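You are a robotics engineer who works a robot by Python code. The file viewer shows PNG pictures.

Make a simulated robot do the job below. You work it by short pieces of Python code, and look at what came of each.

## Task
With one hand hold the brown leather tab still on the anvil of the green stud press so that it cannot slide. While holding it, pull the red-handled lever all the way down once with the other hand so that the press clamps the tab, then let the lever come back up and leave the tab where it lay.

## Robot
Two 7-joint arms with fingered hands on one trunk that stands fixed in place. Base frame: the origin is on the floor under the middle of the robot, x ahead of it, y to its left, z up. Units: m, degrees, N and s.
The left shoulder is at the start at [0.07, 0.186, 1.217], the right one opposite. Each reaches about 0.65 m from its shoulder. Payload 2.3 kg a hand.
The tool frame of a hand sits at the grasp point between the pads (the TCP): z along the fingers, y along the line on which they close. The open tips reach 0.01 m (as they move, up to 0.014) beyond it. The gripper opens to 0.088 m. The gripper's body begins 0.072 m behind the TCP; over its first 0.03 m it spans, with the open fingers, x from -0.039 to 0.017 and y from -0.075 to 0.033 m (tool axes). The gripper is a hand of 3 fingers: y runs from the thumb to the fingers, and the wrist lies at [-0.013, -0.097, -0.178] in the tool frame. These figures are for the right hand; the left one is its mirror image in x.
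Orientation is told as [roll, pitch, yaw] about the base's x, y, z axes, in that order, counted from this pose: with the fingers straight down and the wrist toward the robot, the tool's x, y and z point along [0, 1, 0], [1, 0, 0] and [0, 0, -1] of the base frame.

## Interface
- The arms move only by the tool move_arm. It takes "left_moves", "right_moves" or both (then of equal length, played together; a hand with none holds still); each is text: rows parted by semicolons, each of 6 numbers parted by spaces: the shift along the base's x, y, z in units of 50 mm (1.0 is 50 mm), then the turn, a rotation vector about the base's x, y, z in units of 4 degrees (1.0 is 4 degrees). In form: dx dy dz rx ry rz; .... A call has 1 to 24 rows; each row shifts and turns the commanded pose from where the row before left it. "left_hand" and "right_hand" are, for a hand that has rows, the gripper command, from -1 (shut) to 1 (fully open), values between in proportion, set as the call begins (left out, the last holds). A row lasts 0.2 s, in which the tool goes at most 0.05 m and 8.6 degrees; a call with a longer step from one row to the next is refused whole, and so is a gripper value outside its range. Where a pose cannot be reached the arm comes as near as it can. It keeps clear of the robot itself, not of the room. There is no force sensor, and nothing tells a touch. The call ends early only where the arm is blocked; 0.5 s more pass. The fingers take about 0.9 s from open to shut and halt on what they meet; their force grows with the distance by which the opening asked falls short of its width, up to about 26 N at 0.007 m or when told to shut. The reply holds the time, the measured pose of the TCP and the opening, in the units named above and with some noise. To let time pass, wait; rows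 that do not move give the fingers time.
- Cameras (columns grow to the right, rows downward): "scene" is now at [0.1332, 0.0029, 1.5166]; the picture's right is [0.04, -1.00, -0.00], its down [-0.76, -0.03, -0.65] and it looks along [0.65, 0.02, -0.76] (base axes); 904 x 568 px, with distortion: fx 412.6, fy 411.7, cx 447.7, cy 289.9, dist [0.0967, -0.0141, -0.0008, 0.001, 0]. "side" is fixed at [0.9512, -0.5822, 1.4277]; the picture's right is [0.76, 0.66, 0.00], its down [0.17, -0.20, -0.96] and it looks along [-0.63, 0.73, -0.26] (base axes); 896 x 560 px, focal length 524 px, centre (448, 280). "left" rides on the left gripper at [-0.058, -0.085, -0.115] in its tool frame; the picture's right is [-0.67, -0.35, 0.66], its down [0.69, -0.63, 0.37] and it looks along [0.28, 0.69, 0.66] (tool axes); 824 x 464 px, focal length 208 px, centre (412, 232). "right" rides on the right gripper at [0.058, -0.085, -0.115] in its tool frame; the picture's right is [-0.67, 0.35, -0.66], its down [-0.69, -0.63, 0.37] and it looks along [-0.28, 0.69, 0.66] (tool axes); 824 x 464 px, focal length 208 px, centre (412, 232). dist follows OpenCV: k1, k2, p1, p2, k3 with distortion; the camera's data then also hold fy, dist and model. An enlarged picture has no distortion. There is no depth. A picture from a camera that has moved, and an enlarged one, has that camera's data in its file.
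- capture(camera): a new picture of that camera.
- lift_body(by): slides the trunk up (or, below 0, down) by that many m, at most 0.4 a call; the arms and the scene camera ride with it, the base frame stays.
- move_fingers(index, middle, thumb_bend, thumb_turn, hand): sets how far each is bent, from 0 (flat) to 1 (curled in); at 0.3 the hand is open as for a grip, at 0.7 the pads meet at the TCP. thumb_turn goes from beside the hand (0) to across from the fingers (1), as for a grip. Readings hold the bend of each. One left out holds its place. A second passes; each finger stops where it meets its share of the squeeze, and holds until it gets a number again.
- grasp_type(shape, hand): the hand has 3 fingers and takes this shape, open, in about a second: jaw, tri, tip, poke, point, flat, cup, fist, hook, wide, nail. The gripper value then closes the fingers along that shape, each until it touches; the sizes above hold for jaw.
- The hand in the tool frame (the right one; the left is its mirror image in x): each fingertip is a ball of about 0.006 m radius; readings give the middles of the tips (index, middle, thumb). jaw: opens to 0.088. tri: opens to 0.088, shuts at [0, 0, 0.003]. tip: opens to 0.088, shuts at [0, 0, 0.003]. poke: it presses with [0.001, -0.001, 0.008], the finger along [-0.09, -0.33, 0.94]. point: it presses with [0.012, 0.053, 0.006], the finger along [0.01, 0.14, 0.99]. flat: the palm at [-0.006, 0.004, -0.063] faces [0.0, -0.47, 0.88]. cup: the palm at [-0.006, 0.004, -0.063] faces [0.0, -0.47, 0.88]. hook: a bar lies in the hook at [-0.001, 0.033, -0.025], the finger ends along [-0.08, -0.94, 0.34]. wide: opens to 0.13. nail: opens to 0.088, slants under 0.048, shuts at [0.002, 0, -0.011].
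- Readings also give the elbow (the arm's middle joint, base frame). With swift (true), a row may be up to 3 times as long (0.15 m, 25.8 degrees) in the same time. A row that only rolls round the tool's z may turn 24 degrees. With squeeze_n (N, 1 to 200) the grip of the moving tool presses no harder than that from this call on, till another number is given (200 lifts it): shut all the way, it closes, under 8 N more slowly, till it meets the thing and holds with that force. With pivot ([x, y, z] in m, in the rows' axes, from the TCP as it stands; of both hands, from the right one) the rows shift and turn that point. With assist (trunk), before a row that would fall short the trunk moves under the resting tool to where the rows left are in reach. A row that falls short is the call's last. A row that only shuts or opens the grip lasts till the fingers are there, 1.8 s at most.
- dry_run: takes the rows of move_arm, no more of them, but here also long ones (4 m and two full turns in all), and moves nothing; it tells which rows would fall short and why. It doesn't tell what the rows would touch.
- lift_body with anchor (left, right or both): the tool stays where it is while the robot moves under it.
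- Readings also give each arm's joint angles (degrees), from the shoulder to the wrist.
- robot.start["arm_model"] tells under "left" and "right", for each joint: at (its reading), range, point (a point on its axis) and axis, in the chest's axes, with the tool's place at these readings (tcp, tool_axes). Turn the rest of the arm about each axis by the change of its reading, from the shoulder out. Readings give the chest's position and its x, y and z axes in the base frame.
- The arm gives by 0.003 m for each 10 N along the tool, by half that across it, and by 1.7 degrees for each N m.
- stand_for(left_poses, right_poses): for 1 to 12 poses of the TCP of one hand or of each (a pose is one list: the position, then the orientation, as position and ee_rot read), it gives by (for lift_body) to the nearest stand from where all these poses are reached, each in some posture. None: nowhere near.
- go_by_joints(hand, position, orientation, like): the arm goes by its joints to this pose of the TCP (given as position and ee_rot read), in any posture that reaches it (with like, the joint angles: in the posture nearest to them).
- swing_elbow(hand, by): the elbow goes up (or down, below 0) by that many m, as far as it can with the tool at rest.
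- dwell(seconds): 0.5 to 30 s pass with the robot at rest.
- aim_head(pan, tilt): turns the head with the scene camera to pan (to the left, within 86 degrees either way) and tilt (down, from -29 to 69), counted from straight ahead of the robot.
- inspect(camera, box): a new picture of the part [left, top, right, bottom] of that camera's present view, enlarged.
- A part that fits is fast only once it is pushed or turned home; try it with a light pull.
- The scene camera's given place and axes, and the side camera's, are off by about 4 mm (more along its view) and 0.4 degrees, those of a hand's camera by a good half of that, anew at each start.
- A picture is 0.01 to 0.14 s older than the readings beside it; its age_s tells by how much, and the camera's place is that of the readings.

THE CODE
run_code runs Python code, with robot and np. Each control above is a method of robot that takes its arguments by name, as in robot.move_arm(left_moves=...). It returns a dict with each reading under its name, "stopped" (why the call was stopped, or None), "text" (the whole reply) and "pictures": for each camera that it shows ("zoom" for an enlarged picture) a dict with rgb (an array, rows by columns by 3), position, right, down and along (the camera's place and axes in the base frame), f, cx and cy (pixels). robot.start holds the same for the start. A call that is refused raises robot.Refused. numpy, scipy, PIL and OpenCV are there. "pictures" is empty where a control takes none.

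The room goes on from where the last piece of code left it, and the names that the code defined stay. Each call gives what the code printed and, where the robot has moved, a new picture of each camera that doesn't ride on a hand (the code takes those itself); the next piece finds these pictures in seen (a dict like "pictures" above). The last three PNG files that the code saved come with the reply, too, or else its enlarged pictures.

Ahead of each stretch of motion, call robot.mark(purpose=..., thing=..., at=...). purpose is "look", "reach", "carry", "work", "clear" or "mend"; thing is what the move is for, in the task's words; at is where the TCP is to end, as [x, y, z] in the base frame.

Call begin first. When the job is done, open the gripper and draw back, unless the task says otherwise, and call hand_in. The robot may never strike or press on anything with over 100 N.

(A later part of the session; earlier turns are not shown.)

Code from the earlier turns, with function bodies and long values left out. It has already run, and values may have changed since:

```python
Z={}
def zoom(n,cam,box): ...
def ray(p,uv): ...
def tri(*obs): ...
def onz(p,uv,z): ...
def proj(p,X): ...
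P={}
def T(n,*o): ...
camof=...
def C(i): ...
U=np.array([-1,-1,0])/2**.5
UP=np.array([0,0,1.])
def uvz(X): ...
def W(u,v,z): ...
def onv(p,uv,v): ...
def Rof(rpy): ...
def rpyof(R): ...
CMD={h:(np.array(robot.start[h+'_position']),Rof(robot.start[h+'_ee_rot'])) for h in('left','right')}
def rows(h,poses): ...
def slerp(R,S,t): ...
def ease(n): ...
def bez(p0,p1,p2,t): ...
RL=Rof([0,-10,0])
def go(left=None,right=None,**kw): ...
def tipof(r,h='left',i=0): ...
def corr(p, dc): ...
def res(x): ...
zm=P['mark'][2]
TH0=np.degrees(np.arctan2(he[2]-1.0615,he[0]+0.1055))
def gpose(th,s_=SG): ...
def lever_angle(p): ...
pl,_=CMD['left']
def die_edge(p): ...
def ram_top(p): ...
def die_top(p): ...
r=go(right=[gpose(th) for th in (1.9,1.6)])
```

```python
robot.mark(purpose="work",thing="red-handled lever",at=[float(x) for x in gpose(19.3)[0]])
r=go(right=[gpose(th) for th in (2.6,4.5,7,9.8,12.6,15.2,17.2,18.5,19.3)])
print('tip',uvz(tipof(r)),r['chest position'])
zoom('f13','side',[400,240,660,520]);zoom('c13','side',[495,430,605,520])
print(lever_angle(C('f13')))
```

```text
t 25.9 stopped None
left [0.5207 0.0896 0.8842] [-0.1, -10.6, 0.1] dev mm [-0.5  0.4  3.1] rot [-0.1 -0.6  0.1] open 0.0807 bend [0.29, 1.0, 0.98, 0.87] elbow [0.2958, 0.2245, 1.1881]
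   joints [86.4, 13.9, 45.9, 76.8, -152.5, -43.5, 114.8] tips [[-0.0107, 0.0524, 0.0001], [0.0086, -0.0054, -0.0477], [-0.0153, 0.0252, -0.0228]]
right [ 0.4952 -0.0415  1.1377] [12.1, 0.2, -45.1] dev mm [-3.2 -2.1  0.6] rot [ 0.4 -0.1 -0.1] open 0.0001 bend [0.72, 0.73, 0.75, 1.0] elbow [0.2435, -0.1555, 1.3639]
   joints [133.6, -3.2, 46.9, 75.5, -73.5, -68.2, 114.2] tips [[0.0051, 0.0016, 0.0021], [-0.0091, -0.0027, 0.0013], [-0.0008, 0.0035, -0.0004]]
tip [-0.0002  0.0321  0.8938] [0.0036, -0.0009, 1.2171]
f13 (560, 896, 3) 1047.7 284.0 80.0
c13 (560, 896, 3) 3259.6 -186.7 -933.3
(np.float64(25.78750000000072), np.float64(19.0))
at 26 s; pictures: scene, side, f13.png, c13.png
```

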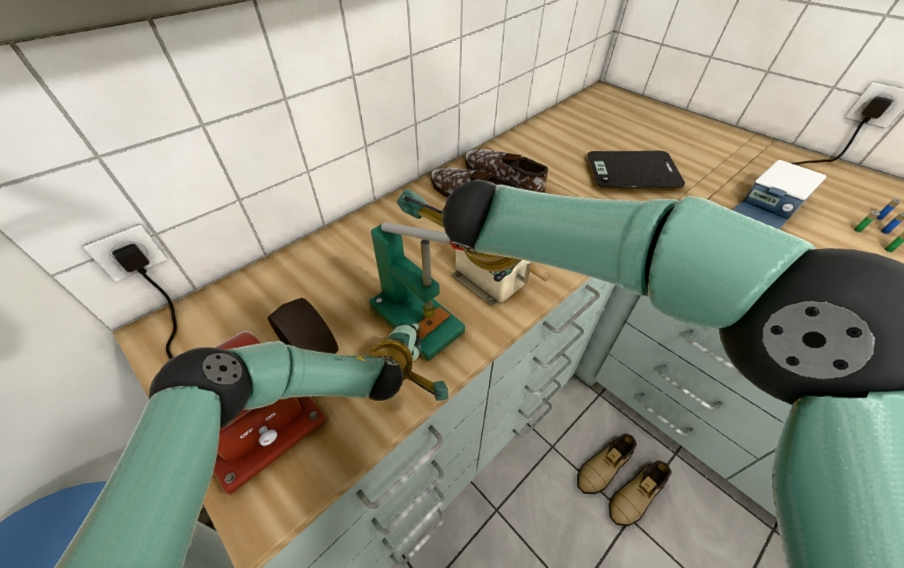

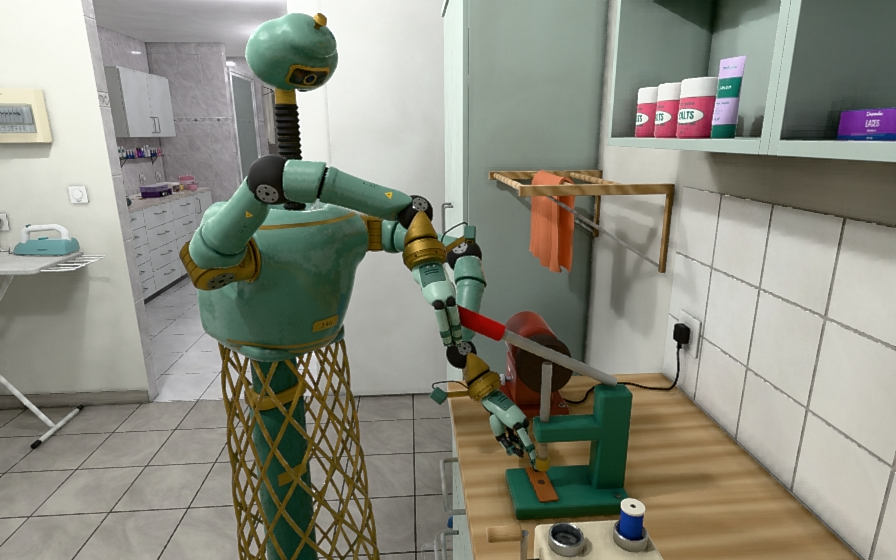

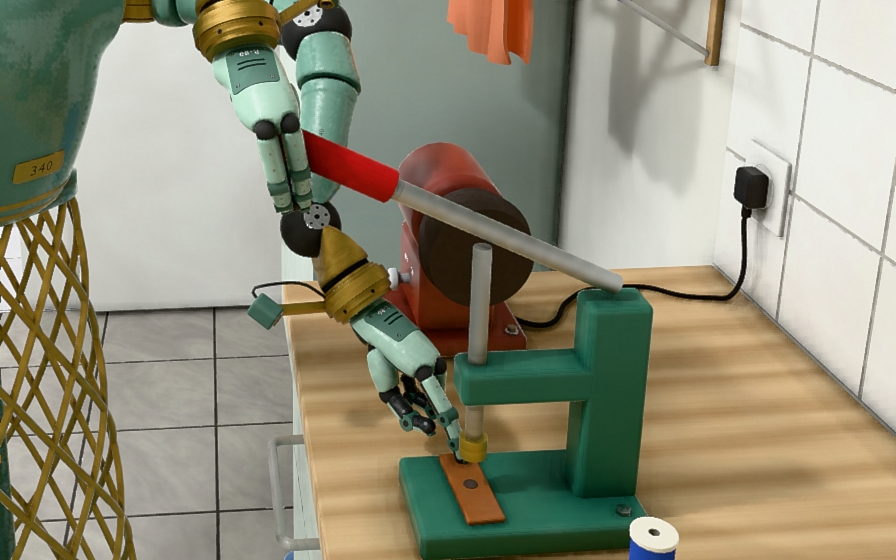

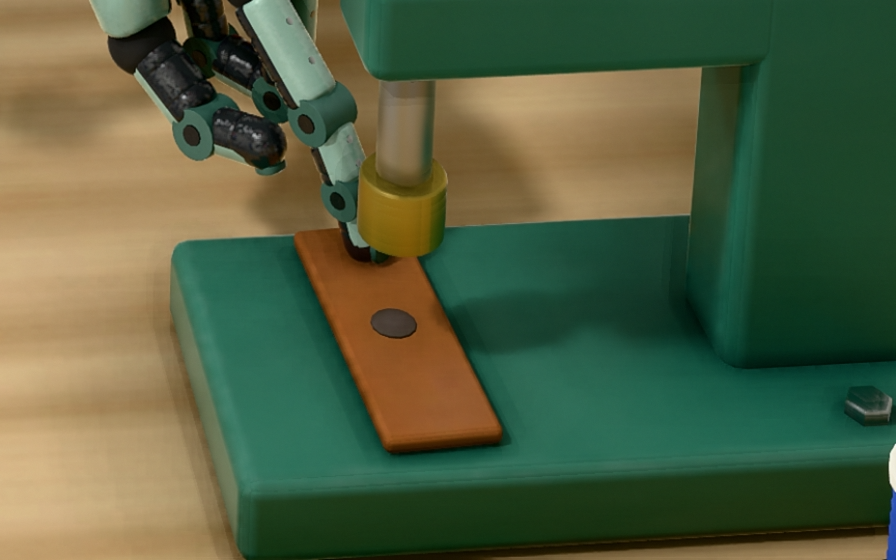

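```python
pr,Rr=CMD['right'];t=np.radians(TH0);a_=np.cos(t)*U+np.sin(t)*UP;n_=-np.sin(t)*U+np.cos(t)*UP
pE=np.array([0.39,-0.16,1.23]);RE=Rof([10,-10,-20])
pathR=[(pr+0.001*a_,Rr),(pr+0.003*a_+0.001*n_,Rr),(pr+0.007*a_+0.002*n_,Rr)]
q0=pathR[-1][0]
pathR+=[(bez(q0,q0+0.07*a_+0.025*n_,pE,t),slerp(Rr,RE,max(0,(t-0.25)/0.75))) for t in ease(8)]
pl,_=CMD['left']
pathL=[(pl+np.array([0,0,z_]),RL) for z_ in (0.003,0.008,0.016)]
q0=pathL[-1][0];pLE=np.array([0.41,0.115,1.01])
pathL+=[(bez(q0,q0+np.array([-0.025,0.008,0.05]),pLE,t),RL) for t in ease(8)]
d1=robot.dry_run(right_moves=rows('right',pathR))['text'];d2=robot.dry_run(left_moves=rows('left',pathL))['text'];print(d1);print(d2)
if 'every row is in reach' in d1 and 'every row is in reach' in d2:
    robot.mark(purpose="clear",thing="red-handled lever",at=[float(x) for x in pE])
    r=go(right=pathR,right_hand=1)
    if r['stopped'] is None:
        robot.mark(purpose="clear",thing="brown leather tab",at=[float(x) for x in pLE])
        r=go(left=pathL)
camof.update({'f14':'side','c14':'side','d14':'scene'})
zoom('f14','side',[400,240,660,520]);zoom('c14','side',[495,430,605,520]);zoom('d14','scene',[360,270,480,365])
print(lever_angle(C('f14')))
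```

```text
every row is in reach
right fingertips at the last pose, as now bent (base frame): [[0.392, -0.156, 1.23], [0.384, -0.168, 1.227], [0.39, -0.162, 1.232]]
every row is in reach
left fingertips at the last pose, as now bent (base frame): [[0.46, 0.104, 1.019], [0.394, 0.123, 1.056], [0.43, 0.1, 1.037]]
t 34.2 stopped None
left [0.5195 0.0887 0.884 ] [-0.1, -10.5, 0.1] dev mm [-1.7 -0.5  2.9] rot [-0.1 -0.5  0.1] open 0.0807 bend [0.3, 1.0, 0.98, 0.87] elbow [0.2958, 0.2245, 1.1881]
   joints [86.5, 13.9, 45.9, 76.8, -152.4, -43.4, 114.7] tips [[-0.0115, 0.0513, -0.0006], [0.0086, -0.0054, -0.0477], [-0.0153, 0.0252, -0.0228]]
right [ 0.388  -0.1611  1.2321] [10.0, -9.9, -20.1] dev mm [-2.  -1.1  2.1] rot [ 0.   0.1 -0.1] open 0.0826 bend [0.3, 0.3, 0.34, 0.97] elbow [0.1364, -0.3338, 1.3764]
   joints [161.3, 46.2, 56.6, 123.6, -86.9, -74.6, 91.9] tips [[0.0048, 0.0487, 0.0016], [-0.0091, 0.05, 0.0027], [0.0002, -0.0489, 0.0011]]
t 37.0 stopped None
left [0.4095 0.1152 1.0116] [0.0, -9.9, 0.0] dev mm [-0.5  0.2  1.6] rot [0.  0.1 0. ] open 0.0807 bend [0.3, 1.0, 0.98, 0.87] elbow [0.2543, 0.298, 1.2924]
   joints [117.0, 33.9, 45.7, 132.2, -144.0, -66.7, 117.3] tips [[-0.0104, 0.052, -0.0003], [0.0086, -0.0054, -0.0477], [-0.0153, 0.0252, -0.0228]]
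right [ 0.3885 -0.1607  1.232 ] [10.0, -9.9, -20.1] dev mm [-1.5 -0.7  2. ] rot [ 0.   0.1 -0.1] open 0.0826 bend [0.3, 0.3, 0.34, 0.97] elbow [0.1364, -0.3338, 1.3764]
   joints [161.4, 46.3, 56.6, 123.7, -86.9, -74.6, 91.9] tips [[0.0048, 0.0487, 0.0016], [-0.0091, 0.05, 0.0027], [0.0002, -0.0489, 0.0011]]
f14 (560, 896, 3) 1047.7 284.0 80.0
c14 (560, 896, 3) 3259.6 -186.7 -933.3
d14 (571, 904, 3) 2479.3 617.4 119.5
(np.float64(25.70000000000072), np.float64(32.0))
at 37 s; pictures: scene, side, f14.png, c14.png, d14.png
```

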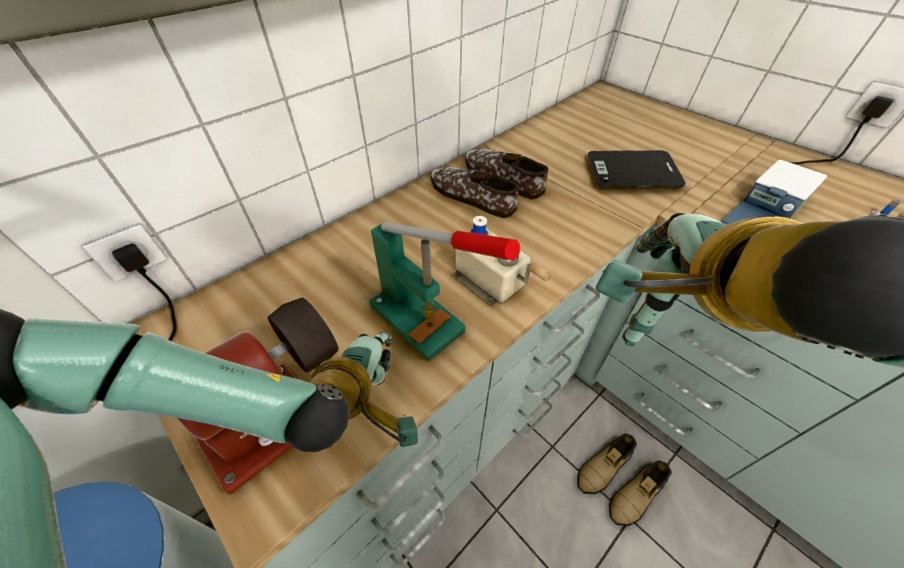

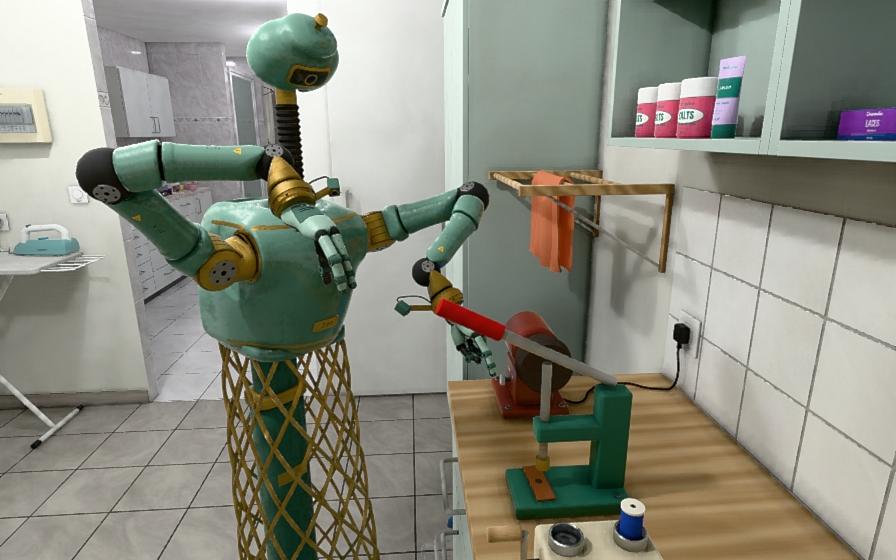

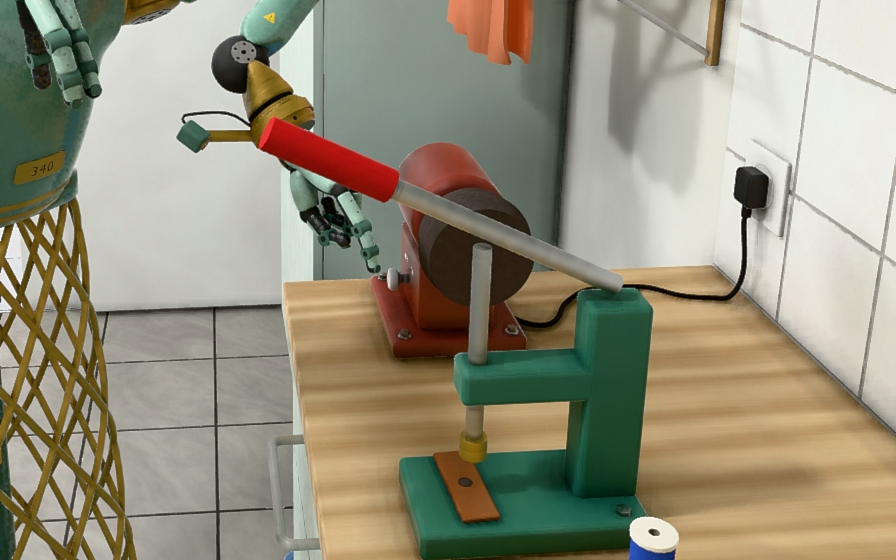

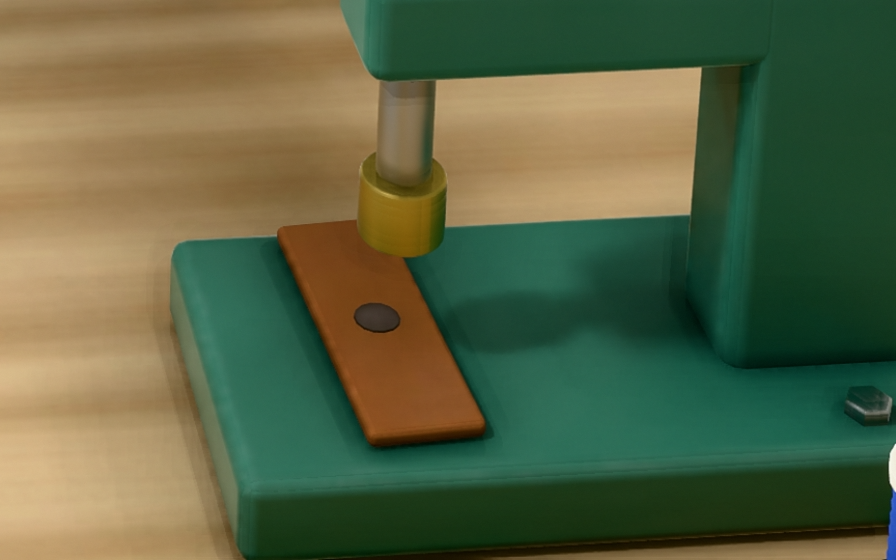

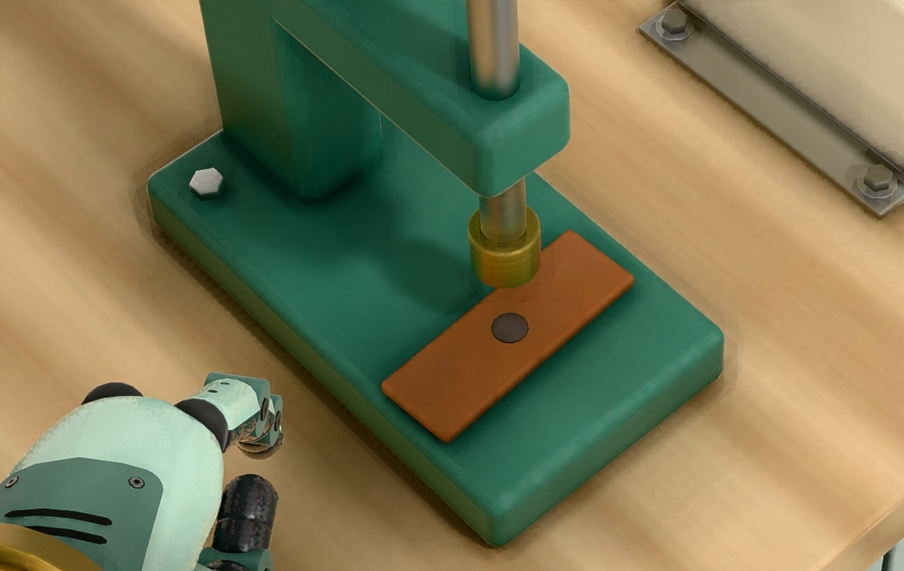

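```python
camof['d5']='scene';camof['d2']='scene'
a0=uvz(onz(C('c13'),(393.7,323.2),zm));a1=uvz(onz(C('c14'),(377,317.7),zm));print('at clamp',a0,'now',a1,np.linalg.norm(a1-a0))
print('scene now',uvz(onz(C('d14'),(510,327.5),zm)),'anvil',uvz(onz(C('d2'),(509,325.5),P['anvil'][2])))
for k,pts in (('c13',[(390,443),(501,437),(295,233)]),('c14',[(372,437),(485,429),(278,229)])):
    print(k,[uvz(onz(C(k),p_,0.888)) for p_ in pts])
```

```text
at clamp [0.0003 0.001  0.8897] now [0.004  0.0035 0.8897] 0.004508541114782553
scene now [0.0038 0.0032 0.8897] anvil [-0.0004  0.0001  0.8847]
c13 [array([ 0.0117, -0.0416,  0.888 ]), array([-0.0158, -0.0416,  0.888 ]), array([0.0168, 0.0426, 0.888 ])]
c14 [array([ 0.0156, -0.0391,  0.888 ]), array([-0.0127, -0.0385,  0.888 ]), array([0.021 , 0.0447, 0.888 ])]
at 37 s; pictures: none, as the robot has not moved
```

```python
robot.mark(purpose="clear",thing="brown leather tab",at=[float(x) for x in pLE])
r=robot.grasp_type(shape="jaw",hand="left");print(r['left_opening'],r['right_opening'],r['stopped'])
zoom('c15','side',[495,430,605,520])
```

```text
0.0809 0.0826 None
c15 (560, 896, 3) 3259.6 -186.7 -933.3
at 39 s; pictures: scene, side, c15.png
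```

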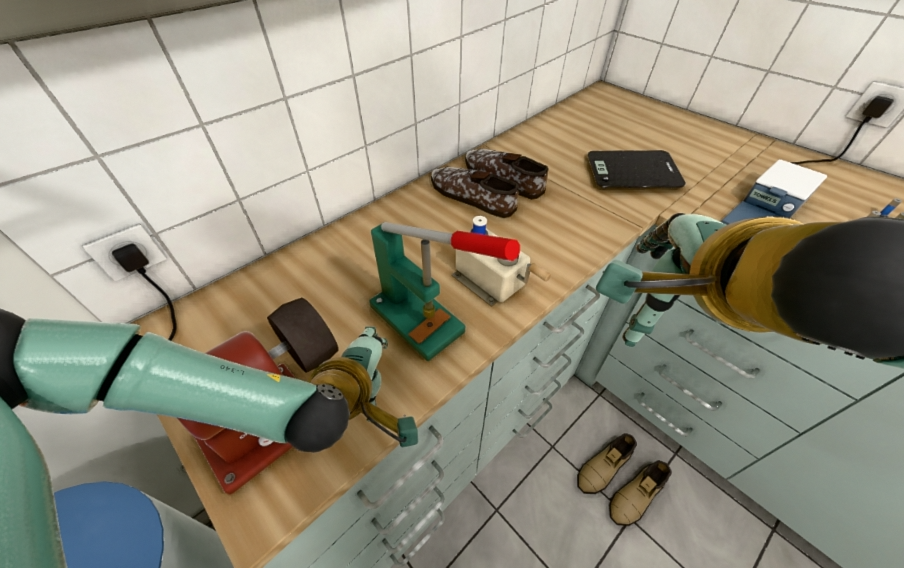

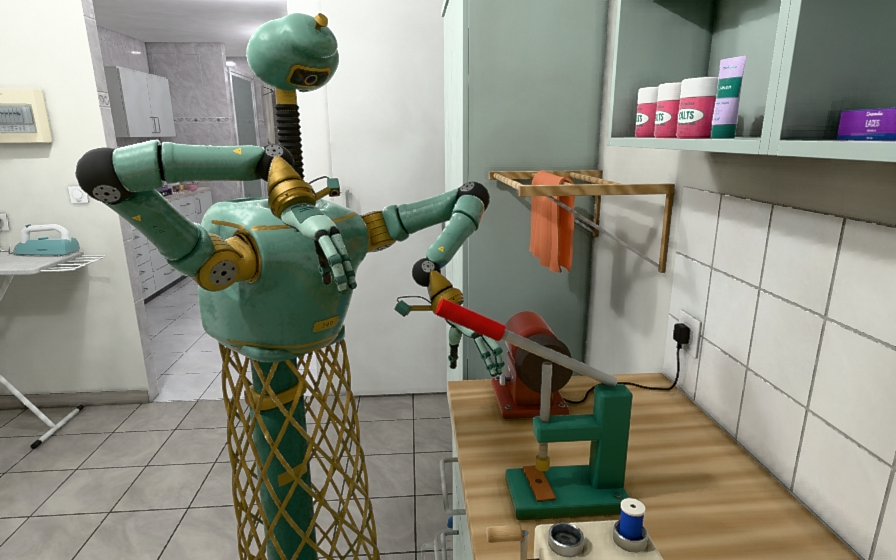

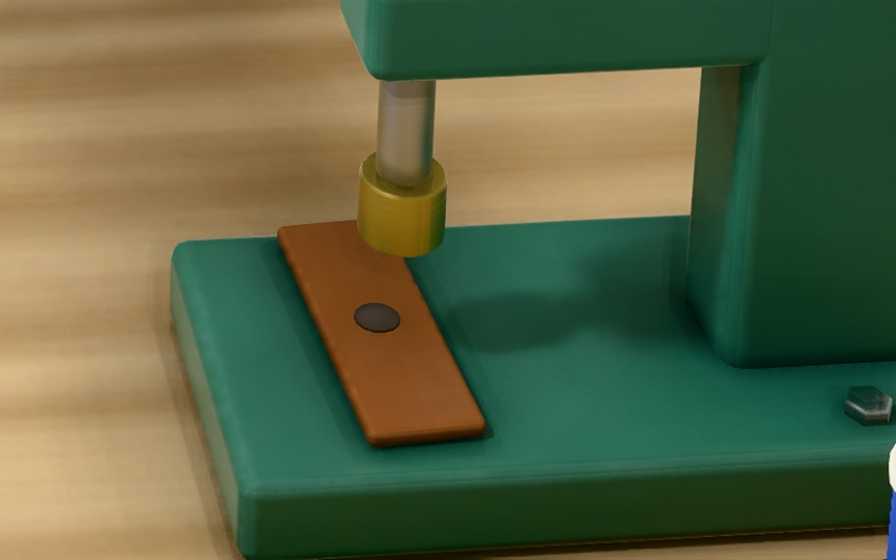

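Request:
hand_in()

```text
Handed in.
```

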